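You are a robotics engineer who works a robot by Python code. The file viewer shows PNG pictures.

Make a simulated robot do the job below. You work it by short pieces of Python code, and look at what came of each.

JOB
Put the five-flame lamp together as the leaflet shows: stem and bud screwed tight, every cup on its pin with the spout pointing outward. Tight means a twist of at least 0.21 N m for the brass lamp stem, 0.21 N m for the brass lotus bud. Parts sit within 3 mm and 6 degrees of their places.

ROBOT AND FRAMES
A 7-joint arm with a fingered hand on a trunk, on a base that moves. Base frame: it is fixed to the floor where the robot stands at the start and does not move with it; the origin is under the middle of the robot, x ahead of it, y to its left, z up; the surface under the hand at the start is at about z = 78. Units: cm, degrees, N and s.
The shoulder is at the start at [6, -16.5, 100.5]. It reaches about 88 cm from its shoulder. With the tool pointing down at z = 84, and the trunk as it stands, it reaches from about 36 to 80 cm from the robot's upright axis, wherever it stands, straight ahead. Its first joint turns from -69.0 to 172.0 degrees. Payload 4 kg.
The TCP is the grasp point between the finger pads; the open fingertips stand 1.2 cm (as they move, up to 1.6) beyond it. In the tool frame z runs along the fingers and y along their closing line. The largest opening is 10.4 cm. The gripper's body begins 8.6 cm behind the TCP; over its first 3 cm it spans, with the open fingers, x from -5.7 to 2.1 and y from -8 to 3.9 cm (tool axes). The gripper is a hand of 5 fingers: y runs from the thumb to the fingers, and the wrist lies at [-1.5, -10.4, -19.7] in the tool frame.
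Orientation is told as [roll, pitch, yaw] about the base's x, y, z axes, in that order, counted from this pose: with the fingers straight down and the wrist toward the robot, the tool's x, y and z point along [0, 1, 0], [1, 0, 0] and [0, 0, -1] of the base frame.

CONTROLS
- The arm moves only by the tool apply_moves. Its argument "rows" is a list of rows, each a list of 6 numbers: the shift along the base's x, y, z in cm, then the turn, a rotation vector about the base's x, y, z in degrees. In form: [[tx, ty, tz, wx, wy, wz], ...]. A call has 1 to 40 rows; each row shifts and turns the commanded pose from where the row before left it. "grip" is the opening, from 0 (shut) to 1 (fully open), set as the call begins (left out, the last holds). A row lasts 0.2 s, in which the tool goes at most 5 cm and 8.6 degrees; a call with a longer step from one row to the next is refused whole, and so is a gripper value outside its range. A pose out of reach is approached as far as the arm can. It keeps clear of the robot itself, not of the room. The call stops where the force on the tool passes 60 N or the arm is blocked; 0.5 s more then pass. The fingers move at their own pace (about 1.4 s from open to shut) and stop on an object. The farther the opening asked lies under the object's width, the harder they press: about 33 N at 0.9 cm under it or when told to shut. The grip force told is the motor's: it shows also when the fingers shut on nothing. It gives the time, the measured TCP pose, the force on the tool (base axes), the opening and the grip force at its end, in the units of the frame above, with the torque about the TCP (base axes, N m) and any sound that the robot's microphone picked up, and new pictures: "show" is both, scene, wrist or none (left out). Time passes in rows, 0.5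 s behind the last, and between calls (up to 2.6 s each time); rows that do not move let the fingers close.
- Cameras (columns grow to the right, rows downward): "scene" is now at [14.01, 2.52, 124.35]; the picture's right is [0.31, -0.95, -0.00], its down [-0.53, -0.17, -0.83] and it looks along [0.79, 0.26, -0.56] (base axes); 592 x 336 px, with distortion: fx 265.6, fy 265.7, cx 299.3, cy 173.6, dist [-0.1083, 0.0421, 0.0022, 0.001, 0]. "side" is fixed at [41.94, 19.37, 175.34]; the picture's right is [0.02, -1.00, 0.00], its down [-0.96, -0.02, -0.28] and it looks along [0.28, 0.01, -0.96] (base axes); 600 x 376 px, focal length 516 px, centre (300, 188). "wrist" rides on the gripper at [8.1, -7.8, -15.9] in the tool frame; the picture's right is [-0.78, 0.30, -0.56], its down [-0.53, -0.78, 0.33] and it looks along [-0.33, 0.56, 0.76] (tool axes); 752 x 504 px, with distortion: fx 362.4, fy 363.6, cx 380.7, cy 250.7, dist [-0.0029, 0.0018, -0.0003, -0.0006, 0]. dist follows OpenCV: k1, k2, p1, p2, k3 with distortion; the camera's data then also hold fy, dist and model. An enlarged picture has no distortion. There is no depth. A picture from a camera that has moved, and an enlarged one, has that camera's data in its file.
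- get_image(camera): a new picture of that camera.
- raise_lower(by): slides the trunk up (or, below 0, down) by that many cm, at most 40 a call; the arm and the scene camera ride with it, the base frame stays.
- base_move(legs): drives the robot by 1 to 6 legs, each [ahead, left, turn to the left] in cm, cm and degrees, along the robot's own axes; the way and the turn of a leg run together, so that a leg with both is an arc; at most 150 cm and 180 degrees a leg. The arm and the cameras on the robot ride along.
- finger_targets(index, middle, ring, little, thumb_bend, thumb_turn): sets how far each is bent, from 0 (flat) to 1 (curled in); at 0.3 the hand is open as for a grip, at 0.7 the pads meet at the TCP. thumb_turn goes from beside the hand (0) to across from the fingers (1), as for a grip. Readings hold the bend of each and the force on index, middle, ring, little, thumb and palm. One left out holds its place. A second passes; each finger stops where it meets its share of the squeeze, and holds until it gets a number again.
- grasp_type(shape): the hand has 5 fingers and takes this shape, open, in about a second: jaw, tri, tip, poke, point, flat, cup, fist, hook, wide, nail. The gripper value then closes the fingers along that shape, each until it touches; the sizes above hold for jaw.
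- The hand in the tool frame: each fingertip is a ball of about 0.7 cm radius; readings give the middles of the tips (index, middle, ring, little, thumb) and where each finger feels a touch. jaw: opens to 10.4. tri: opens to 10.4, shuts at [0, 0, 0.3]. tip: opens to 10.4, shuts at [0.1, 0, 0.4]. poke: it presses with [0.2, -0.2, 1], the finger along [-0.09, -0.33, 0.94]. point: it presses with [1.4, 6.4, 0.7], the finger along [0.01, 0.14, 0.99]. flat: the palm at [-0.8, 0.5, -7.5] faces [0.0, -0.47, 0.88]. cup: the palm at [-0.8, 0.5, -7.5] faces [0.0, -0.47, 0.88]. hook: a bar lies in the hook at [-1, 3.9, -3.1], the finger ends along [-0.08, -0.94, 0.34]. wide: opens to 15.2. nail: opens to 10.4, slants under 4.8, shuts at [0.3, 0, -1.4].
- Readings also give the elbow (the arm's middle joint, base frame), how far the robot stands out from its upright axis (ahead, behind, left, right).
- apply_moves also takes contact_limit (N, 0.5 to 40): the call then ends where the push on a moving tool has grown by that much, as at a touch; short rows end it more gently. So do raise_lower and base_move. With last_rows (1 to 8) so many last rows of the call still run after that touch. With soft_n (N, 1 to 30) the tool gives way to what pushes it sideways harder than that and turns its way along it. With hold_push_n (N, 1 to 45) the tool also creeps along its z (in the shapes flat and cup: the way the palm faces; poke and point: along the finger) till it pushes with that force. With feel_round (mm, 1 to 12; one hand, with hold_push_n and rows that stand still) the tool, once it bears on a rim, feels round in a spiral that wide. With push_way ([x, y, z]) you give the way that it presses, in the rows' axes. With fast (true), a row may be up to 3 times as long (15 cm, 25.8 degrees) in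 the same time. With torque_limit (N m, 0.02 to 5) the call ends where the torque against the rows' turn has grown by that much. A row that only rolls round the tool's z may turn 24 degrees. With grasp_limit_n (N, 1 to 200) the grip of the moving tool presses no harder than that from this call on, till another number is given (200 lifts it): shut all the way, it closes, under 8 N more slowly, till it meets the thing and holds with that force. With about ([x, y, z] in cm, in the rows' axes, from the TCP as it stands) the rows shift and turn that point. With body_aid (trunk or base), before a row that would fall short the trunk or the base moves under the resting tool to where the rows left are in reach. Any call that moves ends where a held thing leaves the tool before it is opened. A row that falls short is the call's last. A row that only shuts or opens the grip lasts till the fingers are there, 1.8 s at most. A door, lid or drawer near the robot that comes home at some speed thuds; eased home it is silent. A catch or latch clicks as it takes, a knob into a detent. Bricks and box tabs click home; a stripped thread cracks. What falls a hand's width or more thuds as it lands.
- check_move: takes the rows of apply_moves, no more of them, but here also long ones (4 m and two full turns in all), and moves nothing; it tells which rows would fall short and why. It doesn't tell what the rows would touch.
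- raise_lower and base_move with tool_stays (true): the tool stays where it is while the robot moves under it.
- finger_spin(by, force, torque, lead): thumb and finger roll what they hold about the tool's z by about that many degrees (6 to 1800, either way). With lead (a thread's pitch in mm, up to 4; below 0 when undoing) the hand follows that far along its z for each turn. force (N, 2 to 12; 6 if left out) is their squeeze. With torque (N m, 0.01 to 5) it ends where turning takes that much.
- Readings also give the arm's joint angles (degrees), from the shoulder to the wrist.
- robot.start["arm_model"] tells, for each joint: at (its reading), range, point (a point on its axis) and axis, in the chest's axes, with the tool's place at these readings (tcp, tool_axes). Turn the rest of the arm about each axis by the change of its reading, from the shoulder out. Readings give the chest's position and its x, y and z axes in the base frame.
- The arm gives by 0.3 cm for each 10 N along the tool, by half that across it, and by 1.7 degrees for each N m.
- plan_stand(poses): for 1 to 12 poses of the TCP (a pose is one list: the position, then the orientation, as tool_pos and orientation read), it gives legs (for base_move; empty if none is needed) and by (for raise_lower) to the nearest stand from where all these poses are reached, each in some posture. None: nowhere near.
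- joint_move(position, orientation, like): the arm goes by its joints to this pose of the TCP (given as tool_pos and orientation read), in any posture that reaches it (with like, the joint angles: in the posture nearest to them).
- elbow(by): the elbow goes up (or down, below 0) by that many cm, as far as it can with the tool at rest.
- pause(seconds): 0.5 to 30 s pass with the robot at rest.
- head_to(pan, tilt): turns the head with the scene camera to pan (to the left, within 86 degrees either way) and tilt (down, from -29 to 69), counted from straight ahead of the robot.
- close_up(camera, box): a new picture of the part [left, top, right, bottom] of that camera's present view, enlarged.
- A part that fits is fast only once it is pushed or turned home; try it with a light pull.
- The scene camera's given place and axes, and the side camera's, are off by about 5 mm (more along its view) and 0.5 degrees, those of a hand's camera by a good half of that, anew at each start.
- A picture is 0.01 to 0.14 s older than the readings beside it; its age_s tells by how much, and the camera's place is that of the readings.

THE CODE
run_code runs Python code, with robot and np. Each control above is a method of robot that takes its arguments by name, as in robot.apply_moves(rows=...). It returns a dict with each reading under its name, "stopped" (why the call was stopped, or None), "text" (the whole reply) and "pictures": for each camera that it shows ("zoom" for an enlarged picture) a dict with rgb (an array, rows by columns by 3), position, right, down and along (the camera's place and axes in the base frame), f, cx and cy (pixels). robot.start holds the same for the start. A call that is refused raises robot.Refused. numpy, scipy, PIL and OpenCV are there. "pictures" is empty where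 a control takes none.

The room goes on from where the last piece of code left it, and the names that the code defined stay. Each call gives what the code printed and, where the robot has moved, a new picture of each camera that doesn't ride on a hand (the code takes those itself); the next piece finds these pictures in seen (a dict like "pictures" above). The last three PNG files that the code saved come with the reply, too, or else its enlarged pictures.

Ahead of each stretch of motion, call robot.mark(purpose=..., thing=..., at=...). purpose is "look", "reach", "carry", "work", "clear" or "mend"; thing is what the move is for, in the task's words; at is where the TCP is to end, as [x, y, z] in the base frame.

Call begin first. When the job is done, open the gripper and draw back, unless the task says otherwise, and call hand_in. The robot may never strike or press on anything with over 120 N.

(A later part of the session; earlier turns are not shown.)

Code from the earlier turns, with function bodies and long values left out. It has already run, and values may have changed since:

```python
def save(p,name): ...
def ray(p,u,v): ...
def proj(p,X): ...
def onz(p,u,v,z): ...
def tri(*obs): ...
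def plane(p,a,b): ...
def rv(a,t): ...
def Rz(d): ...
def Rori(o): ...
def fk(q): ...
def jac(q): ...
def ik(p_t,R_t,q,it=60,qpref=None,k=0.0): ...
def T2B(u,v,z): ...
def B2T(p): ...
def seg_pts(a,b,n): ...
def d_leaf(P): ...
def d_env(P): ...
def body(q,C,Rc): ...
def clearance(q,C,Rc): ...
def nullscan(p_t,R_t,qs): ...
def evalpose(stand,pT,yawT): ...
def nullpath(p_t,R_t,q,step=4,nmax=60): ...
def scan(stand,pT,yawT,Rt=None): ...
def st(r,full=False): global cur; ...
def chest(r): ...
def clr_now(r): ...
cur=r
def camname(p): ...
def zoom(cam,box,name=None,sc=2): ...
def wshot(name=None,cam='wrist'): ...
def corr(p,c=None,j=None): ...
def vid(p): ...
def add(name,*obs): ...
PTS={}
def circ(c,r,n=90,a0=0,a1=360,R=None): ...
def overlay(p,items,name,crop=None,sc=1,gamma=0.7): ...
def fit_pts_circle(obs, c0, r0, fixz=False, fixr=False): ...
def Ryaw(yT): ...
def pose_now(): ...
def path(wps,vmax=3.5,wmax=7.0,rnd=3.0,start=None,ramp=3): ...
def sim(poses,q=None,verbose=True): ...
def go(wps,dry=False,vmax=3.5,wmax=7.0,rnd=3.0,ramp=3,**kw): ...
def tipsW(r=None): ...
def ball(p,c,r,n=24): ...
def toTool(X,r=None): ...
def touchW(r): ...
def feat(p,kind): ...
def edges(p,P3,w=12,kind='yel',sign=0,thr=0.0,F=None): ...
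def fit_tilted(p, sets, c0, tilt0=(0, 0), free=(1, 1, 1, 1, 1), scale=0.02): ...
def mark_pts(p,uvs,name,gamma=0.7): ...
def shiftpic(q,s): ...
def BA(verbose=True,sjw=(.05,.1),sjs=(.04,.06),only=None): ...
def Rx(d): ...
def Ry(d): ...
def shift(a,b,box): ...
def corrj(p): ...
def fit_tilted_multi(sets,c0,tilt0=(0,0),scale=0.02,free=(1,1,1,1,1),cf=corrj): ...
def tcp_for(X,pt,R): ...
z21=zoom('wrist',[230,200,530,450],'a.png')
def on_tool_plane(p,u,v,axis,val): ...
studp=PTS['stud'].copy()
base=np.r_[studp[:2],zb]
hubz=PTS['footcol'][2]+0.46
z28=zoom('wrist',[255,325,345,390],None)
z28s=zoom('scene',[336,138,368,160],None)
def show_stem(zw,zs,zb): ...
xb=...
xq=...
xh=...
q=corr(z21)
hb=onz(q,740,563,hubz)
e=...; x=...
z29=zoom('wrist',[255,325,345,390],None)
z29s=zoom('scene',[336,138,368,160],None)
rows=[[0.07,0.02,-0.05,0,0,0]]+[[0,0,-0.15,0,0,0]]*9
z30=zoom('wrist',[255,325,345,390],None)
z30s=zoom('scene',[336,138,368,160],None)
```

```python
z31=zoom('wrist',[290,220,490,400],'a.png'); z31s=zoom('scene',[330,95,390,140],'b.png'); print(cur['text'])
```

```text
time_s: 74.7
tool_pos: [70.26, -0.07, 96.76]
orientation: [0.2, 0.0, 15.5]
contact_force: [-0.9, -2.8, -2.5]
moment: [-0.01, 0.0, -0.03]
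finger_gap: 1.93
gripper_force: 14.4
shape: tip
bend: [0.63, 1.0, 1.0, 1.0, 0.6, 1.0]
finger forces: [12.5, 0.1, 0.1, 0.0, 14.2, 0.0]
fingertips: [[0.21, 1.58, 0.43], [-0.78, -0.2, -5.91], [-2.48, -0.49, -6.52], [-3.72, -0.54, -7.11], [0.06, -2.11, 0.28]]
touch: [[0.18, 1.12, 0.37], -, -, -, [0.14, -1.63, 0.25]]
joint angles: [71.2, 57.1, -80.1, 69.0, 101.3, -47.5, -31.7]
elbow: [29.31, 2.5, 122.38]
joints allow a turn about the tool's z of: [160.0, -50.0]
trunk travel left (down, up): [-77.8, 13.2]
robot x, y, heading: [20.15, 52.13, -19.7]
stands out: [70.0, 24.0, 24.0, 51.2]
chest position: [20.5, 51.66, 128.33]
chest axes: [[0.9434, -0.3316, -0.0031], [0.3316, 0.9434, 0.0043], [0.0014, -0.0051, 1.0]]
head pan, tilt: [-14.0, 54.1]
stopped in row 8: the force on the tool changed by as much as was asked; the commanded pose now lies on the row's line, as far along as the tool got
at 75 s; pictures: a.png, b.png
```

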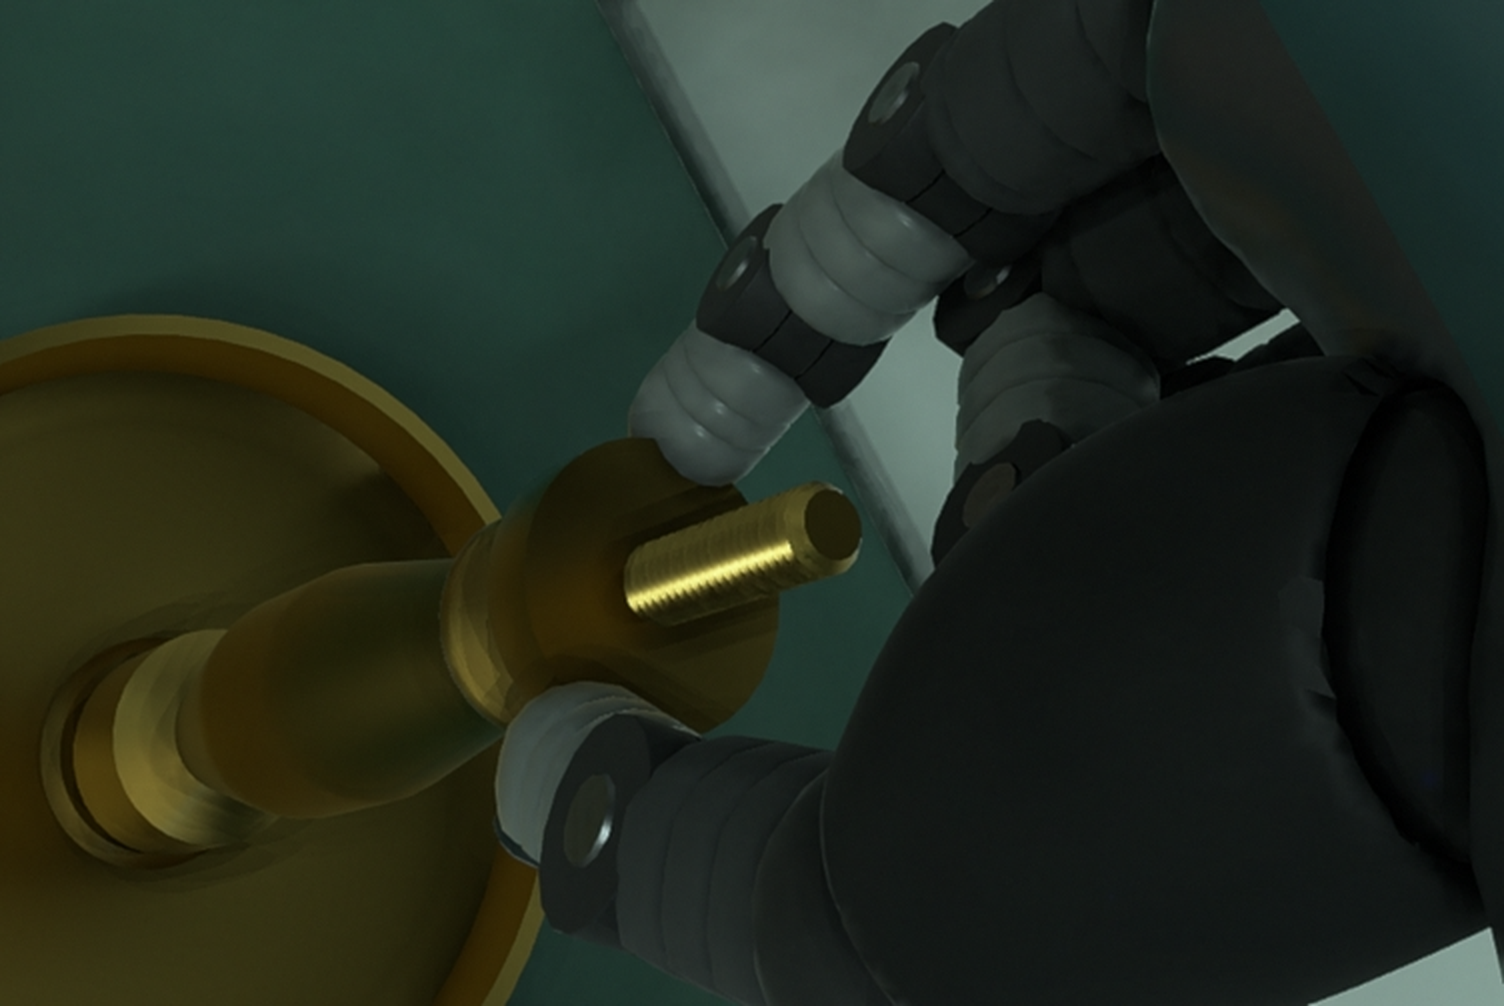

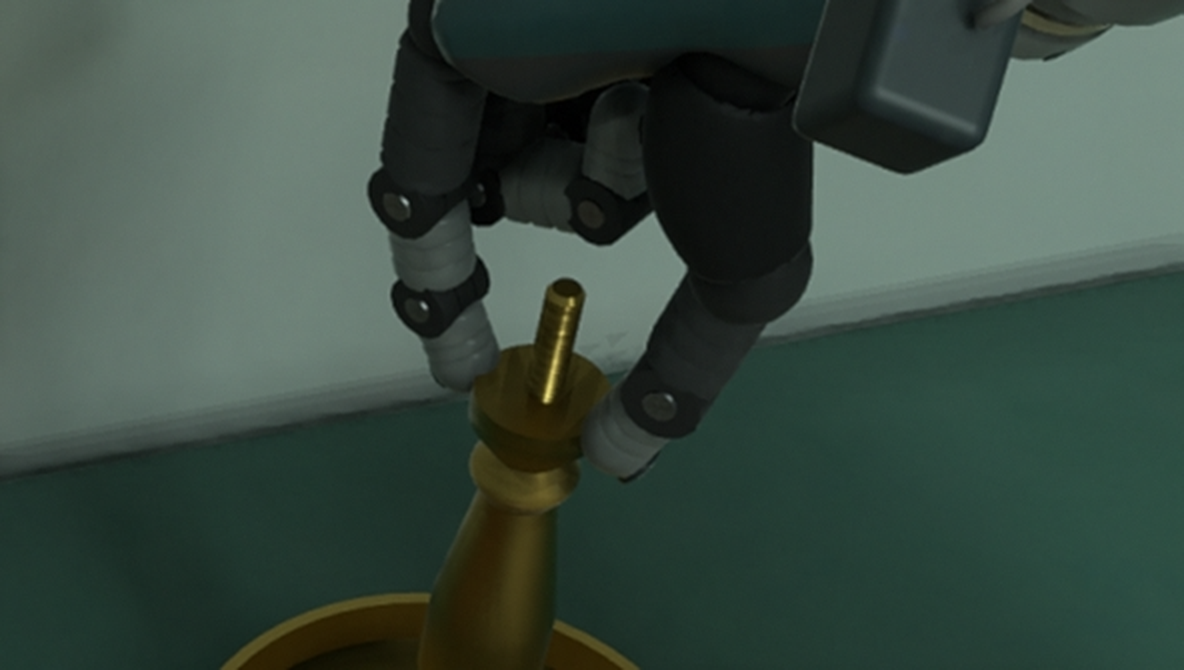

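```python
robot.mark(purpose='work',thing='brass lamp stem (screw tight)',at=[70.05,-0.2,96.3])
r=st(robot.apply_moves(rows=[[-0.2,-0.15,0,0,0,0],[0]*6,[0]*6]))
r=st(robot.finger_spin(by=360,force=8,torque=0.3,lead=1.25),True)
z32=zoom('wrist',[290,220,490,400],'a.png'); z32s=zoom('scene',[336,138,368,160],'b.png')
```

```text
t 75.8 stop None pos [70.22, -0.11, 96.76] T [66.23 23.34 96.76] ori [0.2, 0.0, 15.5] F [1.2, 0.2, -2.8] M [-0.01, -0.01, -0.01] gap 1.93 gf 13.9
   q [71.1, 57.3, -80.0, 69.0, 101.5, -47.5, -32.1] elbowT [ 26.87  11.91 122.27] ff [14.3, 0.0, 0.1, 0.0, 12.7, 0.0] clr 8.8
   extra {'mean force': [0.67, -0.16, -3.18], 'touch': [[0.2, 1.16, 0.4], None, None, None, [0.11, -1.54, 0.33]], "joints allow a turn about the tool's z of": [160.0, -50.0]}
time_s: 96.3
tool_pos: [69.96, -0.12, 96.69]
orientation: [0.2, 0.0, 15.5]
contact_force: [-0.1, 0.1, -0.1]
moment: [0.0, -0.06, 0.01]
finger_gap: 2.26
gripper_force: 0.1
shape: tip
bend: [0.59, 0.96, 0.98, 0.99, 0.63, 1.0]
finger forces: [0.2, 0.0, 0.1, 0.0, 0.0, 0.0]
fingertips: [[0.98, 1.86, 0.55], [-0.83, -0.19, -5.13], [-2.47, -0.59, -6.0], [-3.56, -0.76, -6.61], [-0.54, -2.18, 0.34]]
joint angles: [70.8, 57.3, -79.9, 68.8, 101.6, -47.5, -32.4]
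elbow: [29.52, 2.29, 122.33]
trunk travel left (down, up): [-77.8, 13.2]
robot x, y, heading: [20.15, 52.13, -19.7]
stands out: [69.8, 24.0, 24.0, 51.2]
chest position: [20.49, 51.77, 128.31]
chest axes: [[0.9435, -0.3315, -0.0028], [0.3315, 0.9434, 0.0036], [0.0014, -0.0043, 1.0]]
head pan, tilt: [-14.0, 54.1]
fingers rolled: 361.0
strokes: 10
at 96 s; pictures: scene, side, a.png, b.png
```

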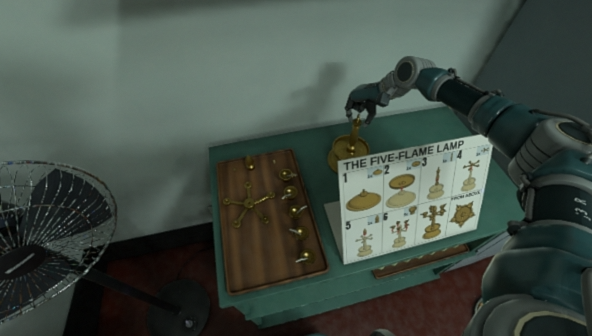

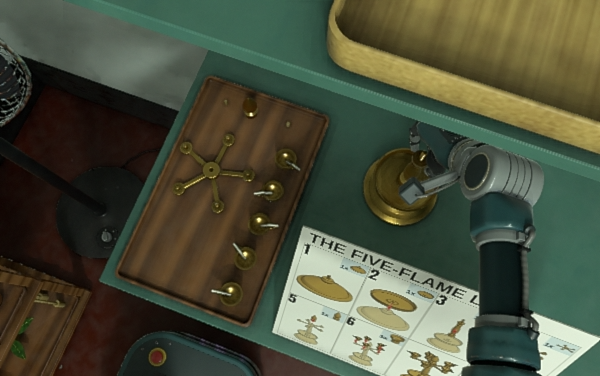

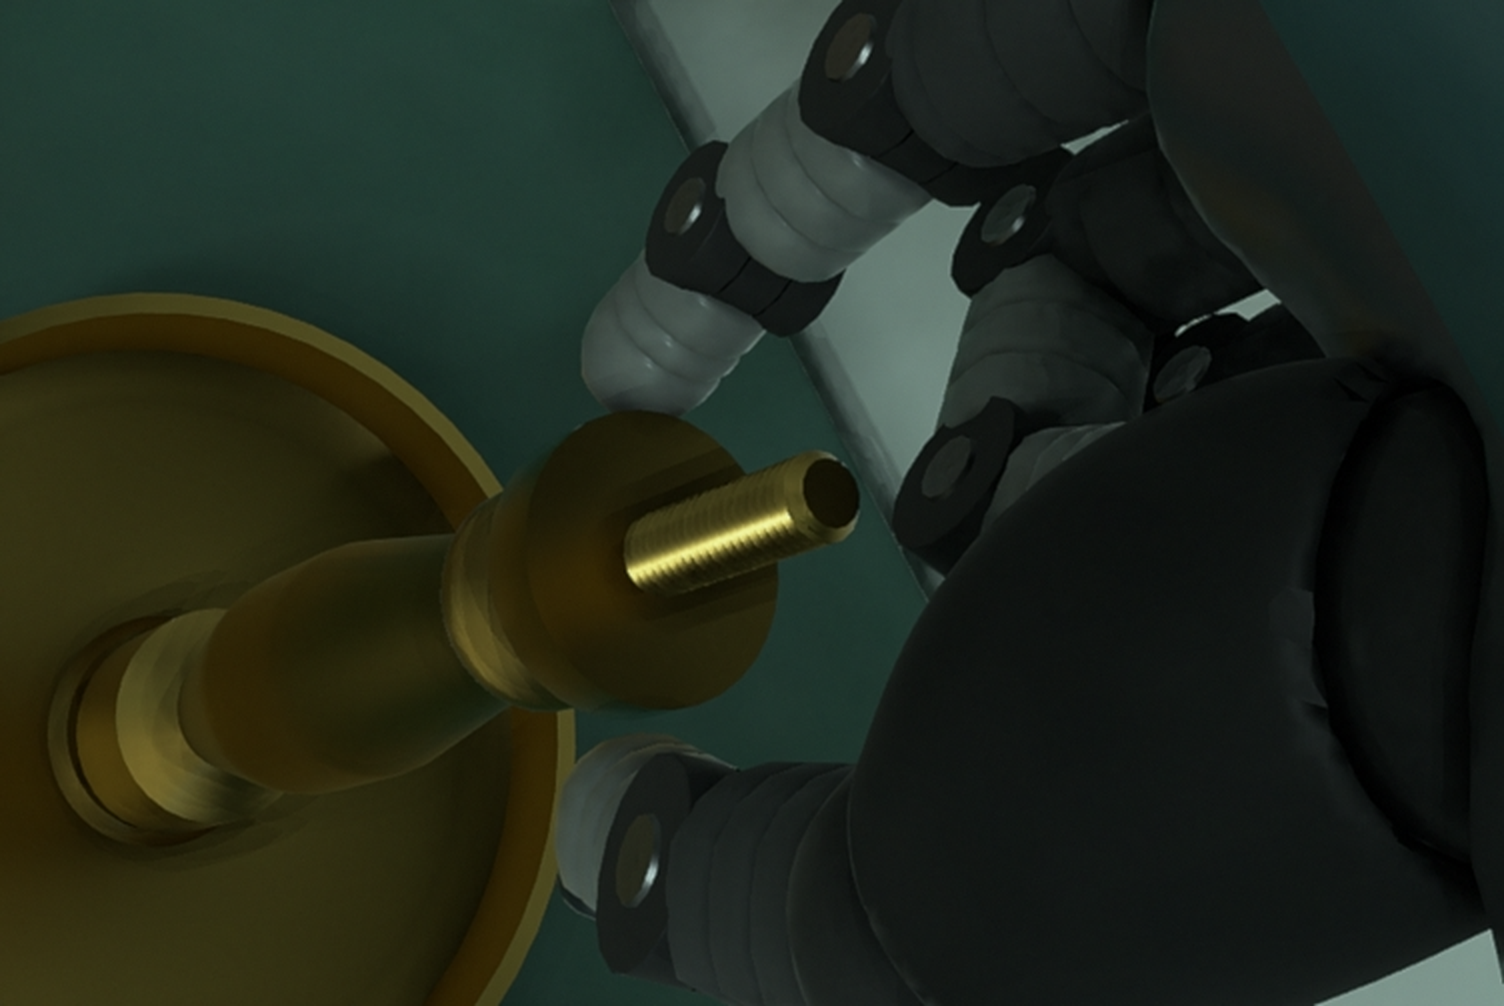

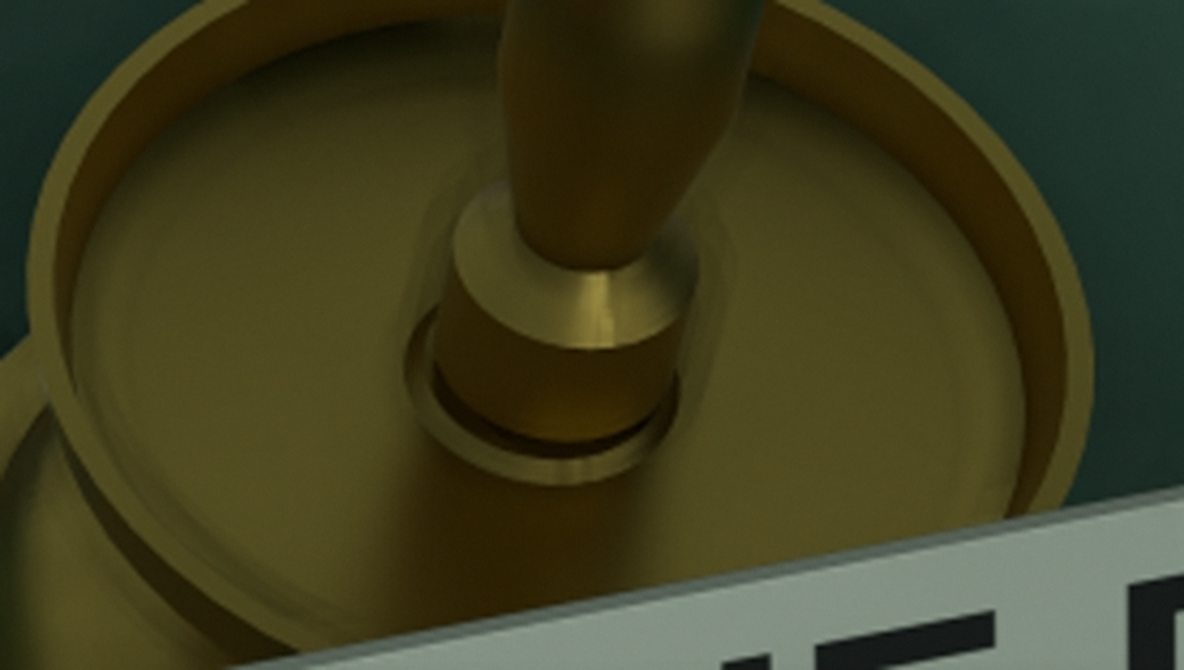

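```python
zf0=zoom('side',[350,140,450,235],None)
r=st(robot.finger_spin(by=1080,force=8,torque=0.3,lead=1.6),True)
z33=zoom('wrist',[290,220,490,400],'a.png'); z33s=zoom('scene',[336,138,368,160],'b.png')
```

```text
time_s: 164.6
tool_pos: [68.04, 0.62, 96.74]
orientation: [-0.3, 0.1, -147.0]
contact_force: [-0.3, 0.6, 0.8]
mean force: [0.09, -0.21, 0.08]
moment: [0.01, 0.02, 0.0]
finger_gap: 0.0
gripper_force: 8.8
shape: tip
bend: [0.69, 0.93, 0.95, 0.96, 0.7, 1.0]
finger forces: [0.0, 0.0, 0.0, 0.1, 0.0, 0.0]
fingertips: [[0.22, 0.3, 0.35], [-0.96, -0.42, -4.74], [-2.54, -0.74, -5.62], [-3.67, -0.77, -6.14], [-0.1, -0.74, 0.45]]
joint angles: [71.1, 26.8, -67.4, 44.9, 44.7, -116.4, 137.7]
elbow: [43.87, 11.89, 119.14]
trunk travel left (down, up): [-77.8, 13.2]
robot x, y, heading: [20.15, 52.13, -19.6]
stands out: [73.1, 24.0, 24.0, 37.6]
chest position: [20.55, 51.78, 128.41]
chest axes: [[0.9435, -0.3313, -0.0034], [0.3313, 0.9435, 0.0026], [0.0023, -0.0036, 1.0]]
head pan, tilt: [-14.0, 54.1]
fingers rolled: 968.0
strokes: 23
stopped: the grip shut on nothing
at 166 s; pictures: scene, side, a.png, b.png
```

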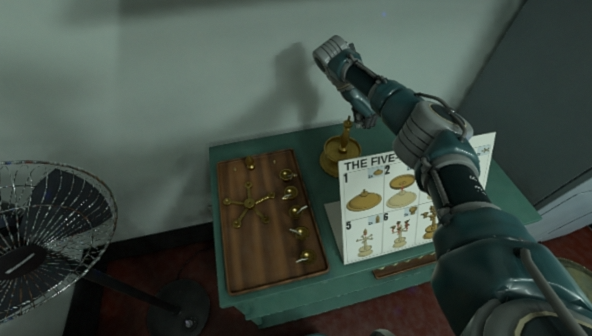

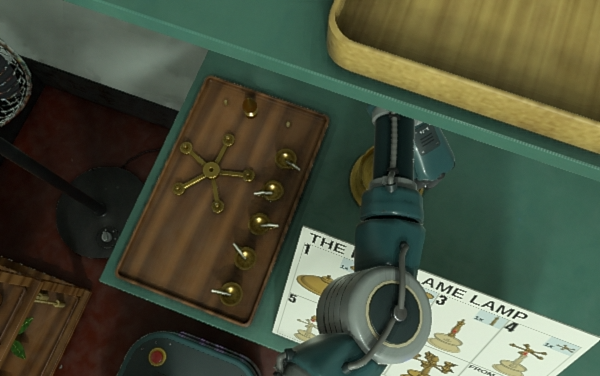

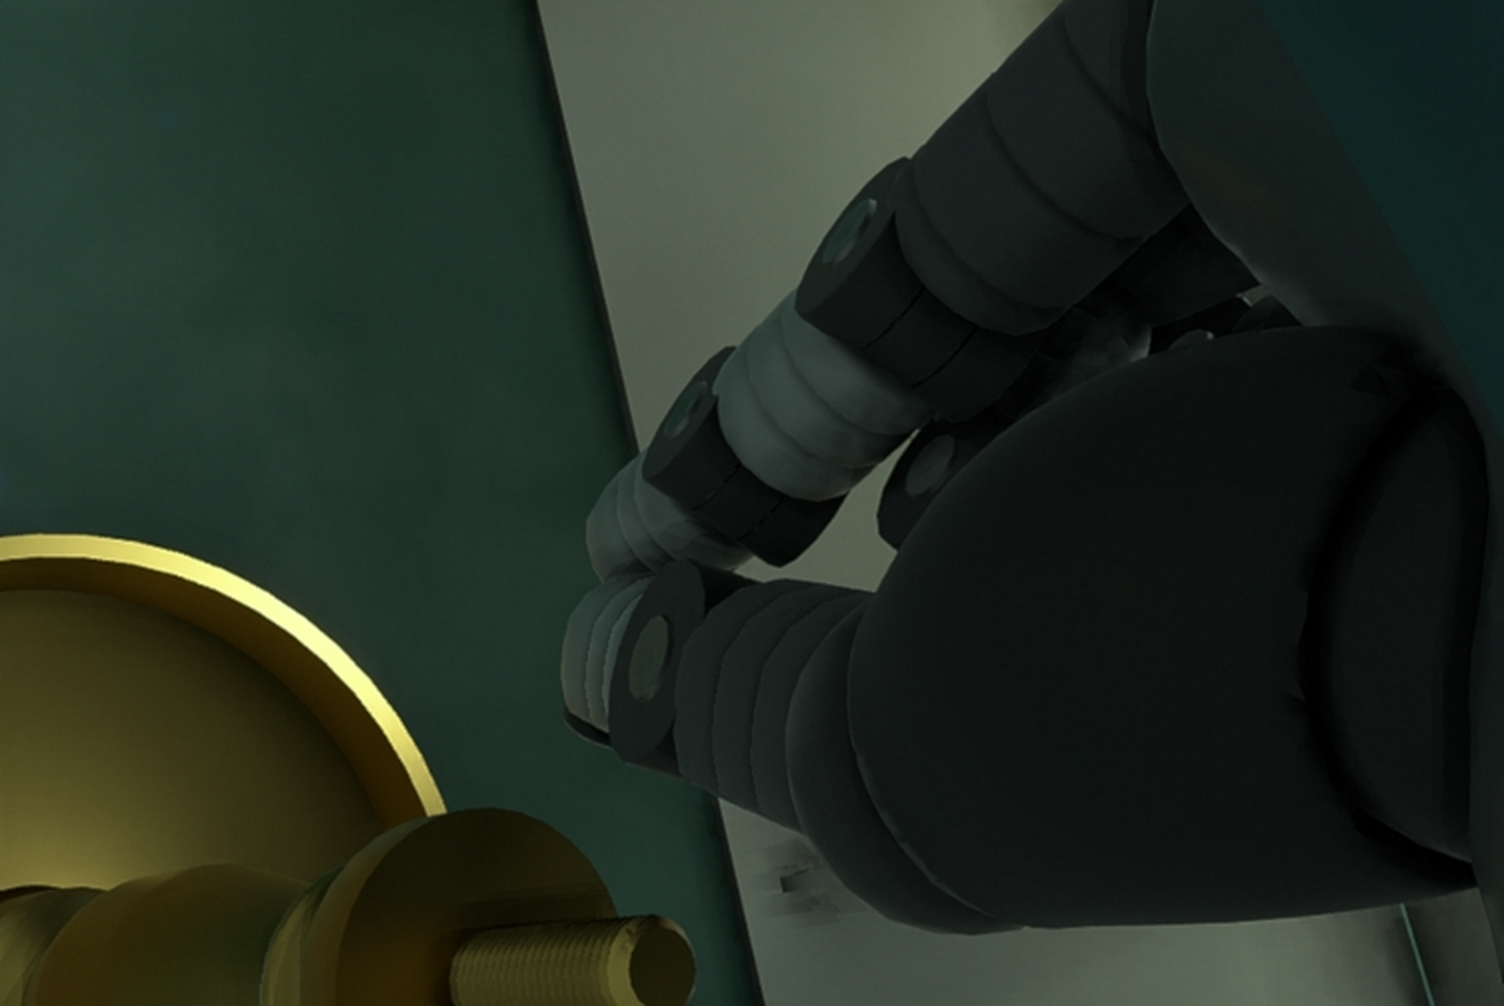

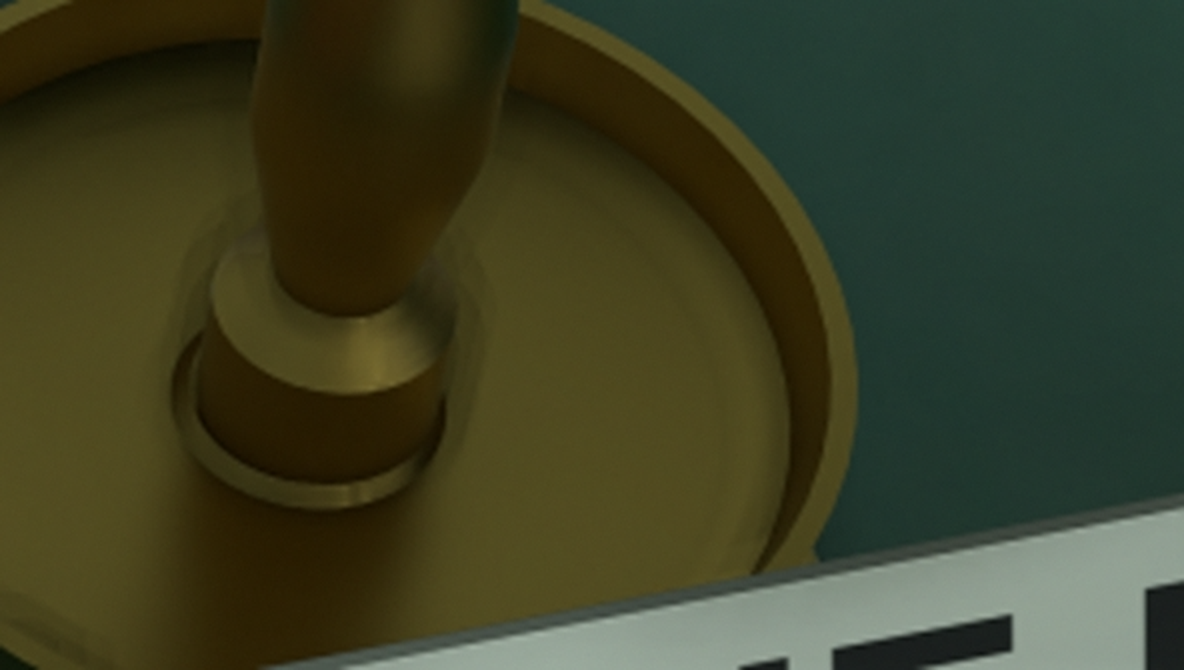

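```python
z34=zoom('wrist',[200,310,420,470],'a.png'); z34s=zoom('scene',[305,105,395,180],'b.png'); z34d=zoom('side',[330,130,450,235],'c.png')
```

```text
at 169 s; pictures: a.png, b.png, c.png
```

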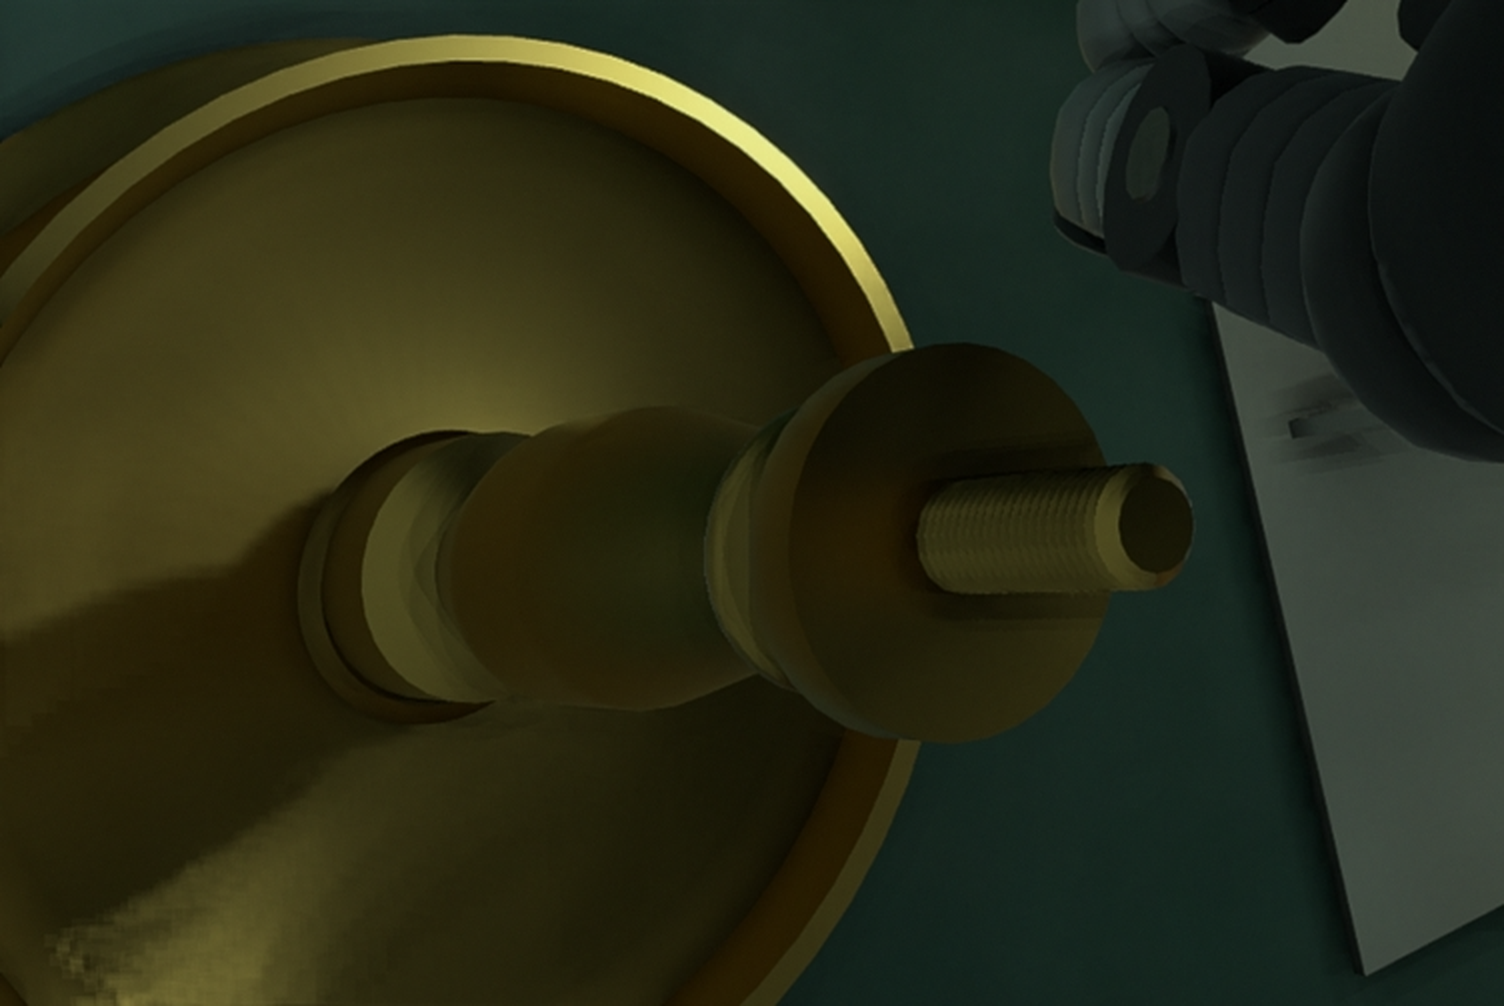

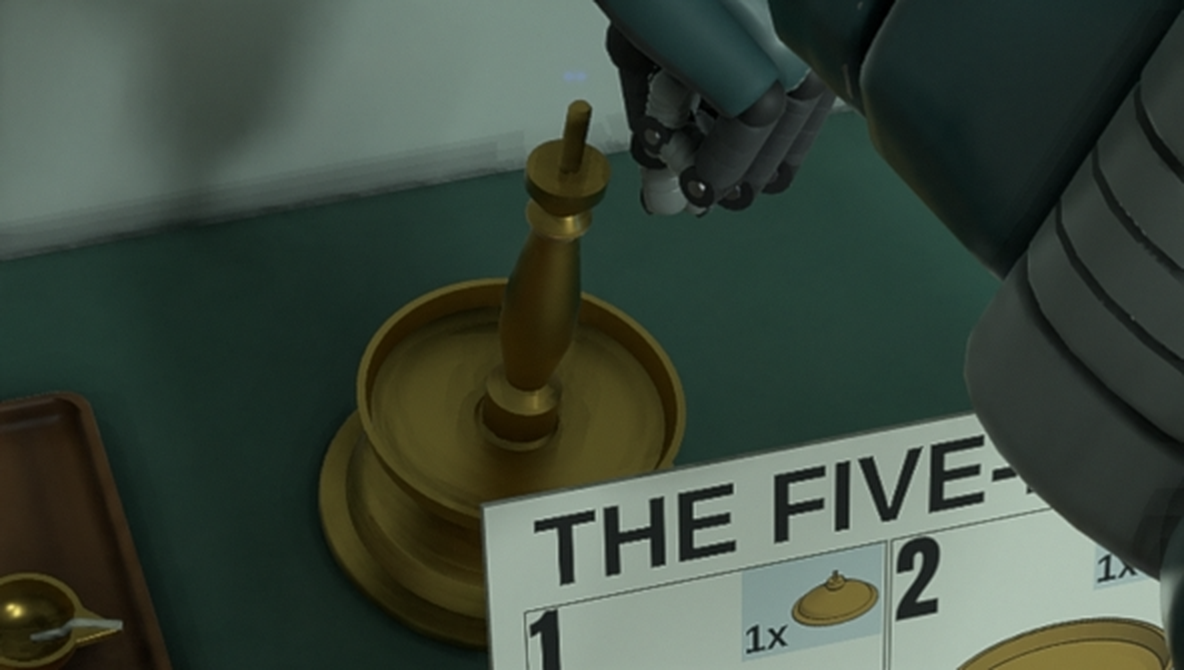

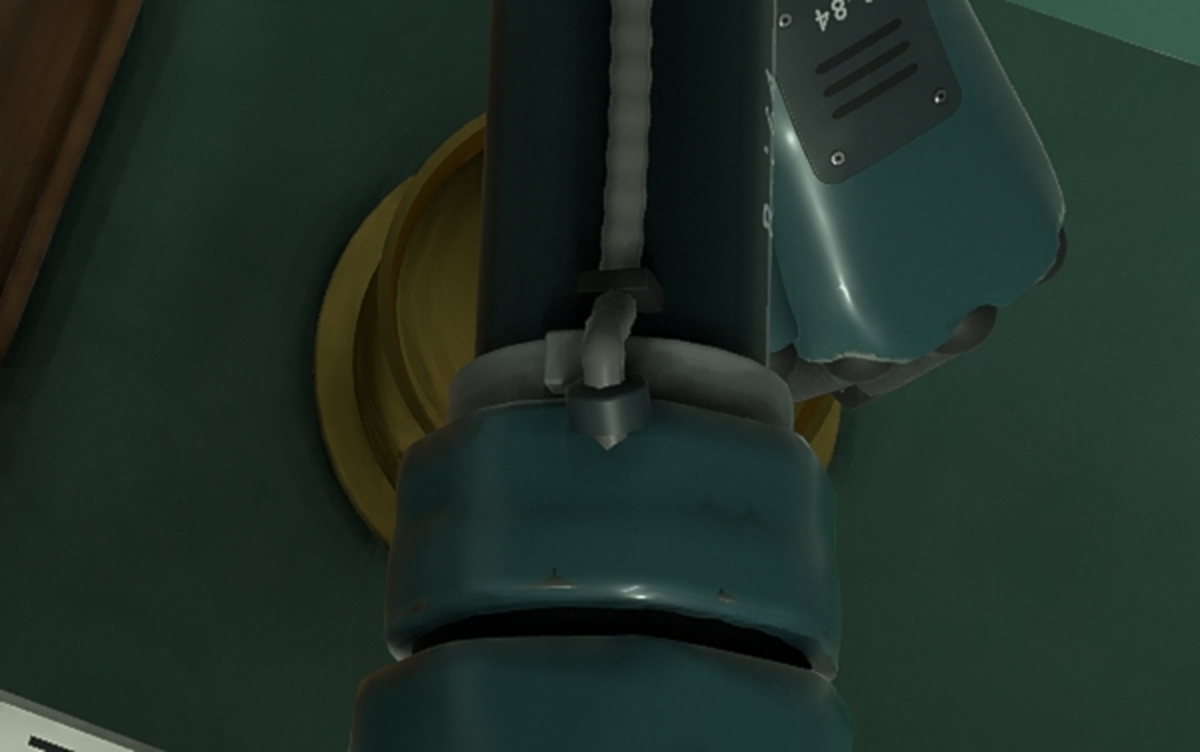

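```python
tp,e=tri((corr(z34),1155,524),(corr(z34s),580,106)); print('tip',tp,B2T(tp),e,toTool(tp))
col,e=tri((corr(z34),953,542),(corr(z34s),569,167)); print('collar',col,B2T(col),e)
x,e=fit_pts_circle([(z34,[(480,36),(700,92),(850,222),(914,348),(200,108),(0,275),(920,742),(860,890),(745,1005)]),(z34s,[(357,385),(420,297),(505,278),(610,303),(686,410),(668,468),(400,478),(470,519)])],col-[0,0,11.4],6.05); print('rim',x,e)
x,e=fit_pts_circle([(z34d,[(315,370),(345,243),(410,180),(340,470),(392,545),(840,400),(828,468)]),(z34s,[(319,490),(335,435),(350,570),(420,625)])],np.r_[col[:2],78.6],7.1); print('foot',x,e)
print('leaf',proj(corr(z34s),PTS['leafTL']))
p0,Rn=pose_now()
print('moved',col[:2]-studp[:2],np.linalg.norm(col[:2]-studp[:2]))
go([(p0+[0,0,4.5],Ryaw(-120)),(np.r_[col[:2],102.5],Ryaw(-60)),(np.r_[col[:2],101.5],Ryaw(10))],dry=True)
```

```text
tip [71.21  2.59 98.74] [66.26 26.21 98.74] [0.04, 0.04] [ 0.06 -3.73 -2.  ]
collar [71.24  2.56 96.04] [66.3  26.2  96.04] [0.01, 0.01]
rim [71.24  2.65 84.51  6.12] 0.07279322256291891
foot [71.19  2.63 78.59  7.16] 0.04113401533975069
leaf [483.14 507.53]
moved [1.37 2.5 ] 2.850545963683447
22 rows; every row is in reach
sim ok True clr [ 7.4  7.5  7.7  8.   8.4  8.9  9.6 10.3 11.2 12.1 12.6 12.7 12.9 12.8 12.6 12.5 12.4 12.4 12.4 12.5 12.6 12.7] q [ 79.  59. -86.  84.  73. -49.  20.] elbow [ 26.63  11.22 124.78]
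at 171 s; pictures: scene, side
```

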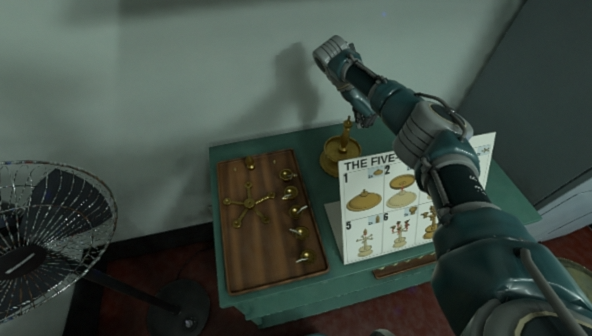

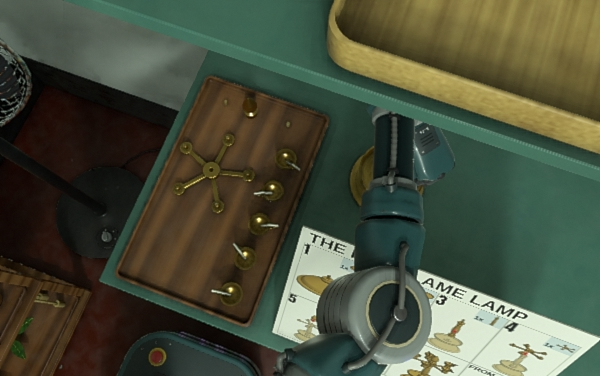

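```python
lamp=np.array([71.23,2.58]); Rt=Ryaw(-15)
robot.mark(purpose='mend',thing='brass lamp stem (grip anew to tighten)',at=[71.2,2.6,96.1])
r=go([(p0+[0,0,4.5],Ryaw(-122)),(np.r_[lamp,102.3],Ryaw(-65)),(np.r_[lamp,101.5],Rt)],vmax=2.0,wmax=7.5,rnd=1.0)
r=st(robot.grasp_type(shape='tri')); print(r['fingertips'],r['bend'])
z35=zoom('wrist',[230,220,490,440],'a.png'); z35s=zoom('scene',[305,95,395,180],'b.png')
```

```text
t 175.3 stop None pos [71.07, 2.47, 101.62] T [ 66.17  26.05 101.62] ori [0.0, 0.0, -34.8] F [-0.2, 1.1, -0.4] M [-0.02, -0.03, -0.01] gap 0.0 gf 14.4
   q [81.5, 57.0, -89.3, 89.6, 54.2, -60.7, 58.1] elbowT [ 27.65  12.26 125.25] ff [0.0, 0.0, 0.0, 0.0, 0.1, 0.0] clr 12.1
   extra {"joints allow a turn about the tool's z of": [120.0, -110.0]}
t 176.3 stop None pos [71.27, 2.56, 101.56] T [ 66.33  26.2  101.56] ori [0.1, 0.0, -34.3] F [0.4, -0.3, 0.1] M [0.01, 0.01, 0.01] gap 9.59 gf 0.1
   q [81.4, 57.0, -89.2, 89.4, 54.5, -60.4, 57.5] elbowT [ 27.65  12.26 125.25] ff [0.0, 0.0, 0.0, 0.0, 0.0, 0.0] clr 12.1
[[0.87, 5.4, 0.4], [-0.95, 5.51, 0.44], [-2.38, -0.83, -5.78], [-3.7, -0.72, -6.5], [0.07, -5.35, 0.35]] [0.33, 0.33, 0.97, 0.98, 0.34, 0.98]
at 177 s; pictures: scene, side, a.png, b.png
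```

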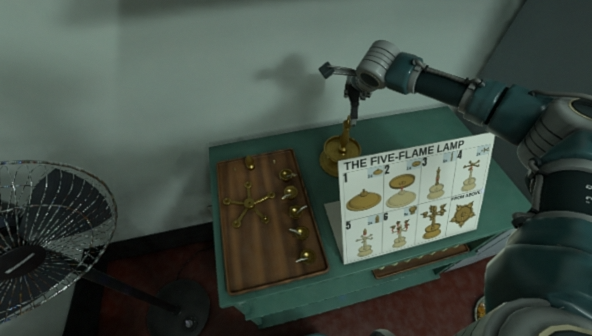

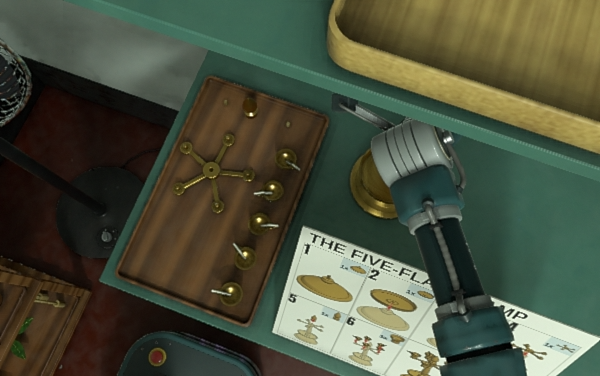

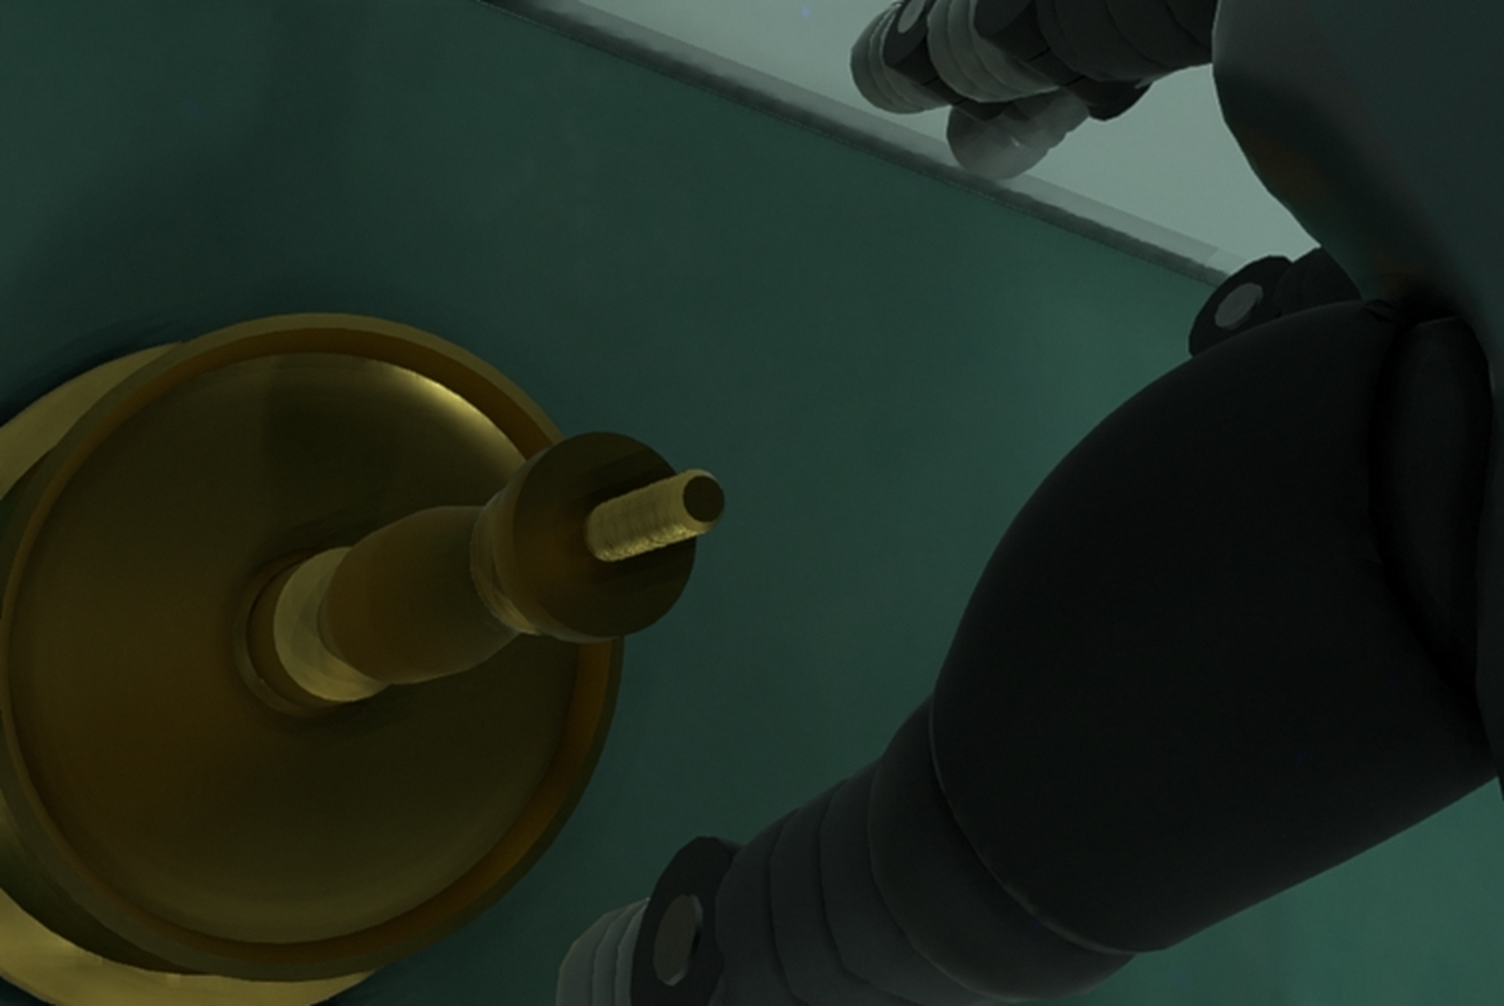

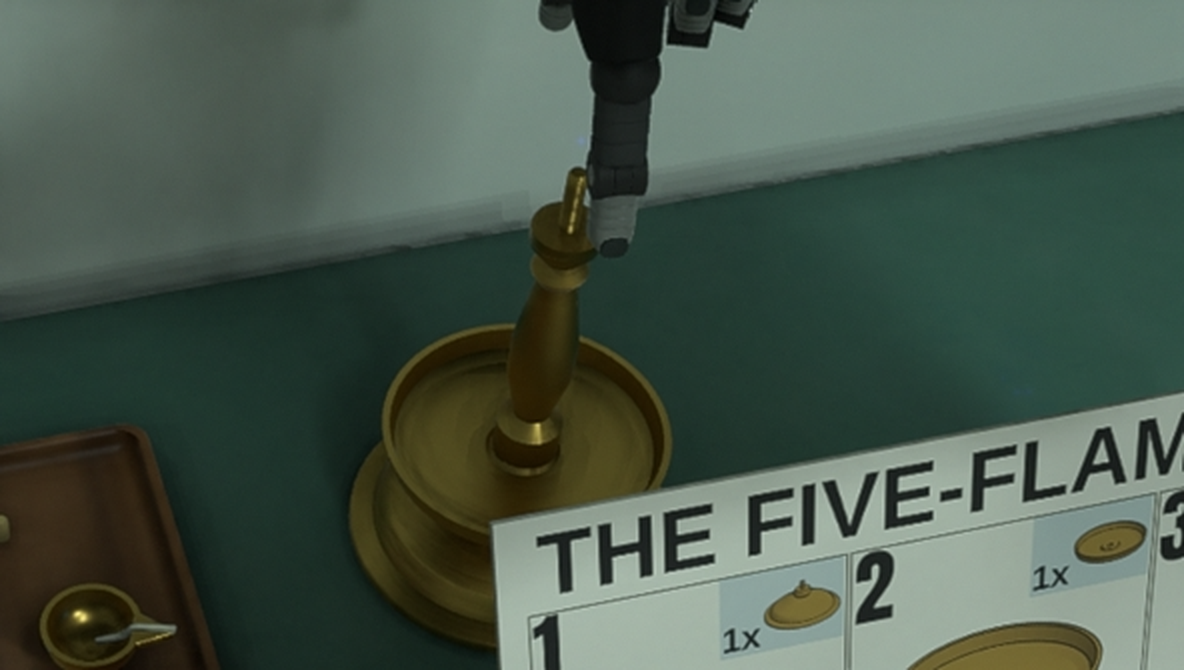

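```python
add('Ltip',(z34,1155,524),(z34s,580,106),(z35,704,497),(z35s,576,173)); add('Lcol',(z34,953,542),(z34s,569,167),(z35,604,535)); add('leafTL',(z35s,494,523),(z34s,484,506)); add('w5',(z35s,175,630),(z34s,122,625))
BA(only=('Ltip','Lcol','hub','budtip'))
ct=on_tool_plane(z35,604,535,2,cur['tool_pos'][2]-PTS['Lcol'][2]); print('collar in tool',ct, toTool(PTS['Lcol']))
p0,Rn=pose_now(); d=Rn@(ct*0.5+toTool(PTS['Lcol'])*0.5-np.array([0,-0.05,0.05])); print(d)
r=go([(p0+d,Rt)],vmax=1.4,grip=0.37)
print(r['fingertips'])
z36=zoom('wrist',[290,220,490,400],'a.png')
```

```text
wrist [-0.16 -0.01  0.45  0.17 -0.03  0.  ] +- [0.06 0.06 0.08 0.12 0.1  0.09]
scene [ 0.21 -0.17 -0.71  0.15  0.09 -0.02] +- [0.16 0.21 0.12 0.16 0.13 0.09]
side [ 0.04  0.08  0.12 -0.22  0.14 -0.03] +- [0.25 0.26 0.14 0.16 0.15 0.1 ]
stand0 [0.09 0.07 0.07] cost 31.2 n 185
    Lcol [71.21  2.66 95.93] T [66.23 26.28 95.93] +- [0.05 0.05 0.11] res [1.2, 3.0, 2.3]
    Ltip [71.19  2.63 98.72] T [66.23 26.25 98.72] +- [0.05 0.05 0.09] res [1.4, 1.1, 2.1, 2.0]
  budtip [85.28 29.79 85.13] T [70.45 56.55 85.13] +- [0.08 0.06 0.13] res [0.5, 1.3, 1.0, 0.2, 0.8]
     hub [72.49 36.79 80.31] T [56.05 58.88 80.31] +- [0.06 0.06 0.1 ] res [0.7, 0.6, 0.7, 0.6, 0.2]
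tool res [-0.72 -0.61 -0.2  -0.67 -0.1  -1.4  -0.16 -1.26  0.   -0.71  0.2  -0.52]
jit [0.07 0.04 0.06 0.06 0.12 0.03]
collar in tool [ 0.05 -0.16  5.63] [ 0.04 -0.11  5.63]
[-0.04  0.09 -5.58]
t 181.0 stop None pos [71.06, 2.58, 95.88] T [66.12 26.15 95.88] ori [0.1, 0.2, -34.9] F [0.2, 1.0, 0.4] M [0.0, 0.0, 0.03] gap 3.9 gf 0.1
   q [75.4, 55.4, -89.9, 86.8, 49.5, -55.5, 61.3] elbowT [ 27.99  12.79 123.12] ff [0.0, 0.0, 0.1, 0.1, 0.0, 0.1] clr 7.8
   extra {"joints allow a turn about the tool's z of": [120.0, -100.0]}
[[0.94, 2.56, 0.32], [-0.85, 2.62, 0.27], [-2.49, -0.69, -5.57], [-3.69, -0.79, -6.25], [0.01, -2.74, 0.25]]
at 181 s; pictures: scene, side, a.png
```

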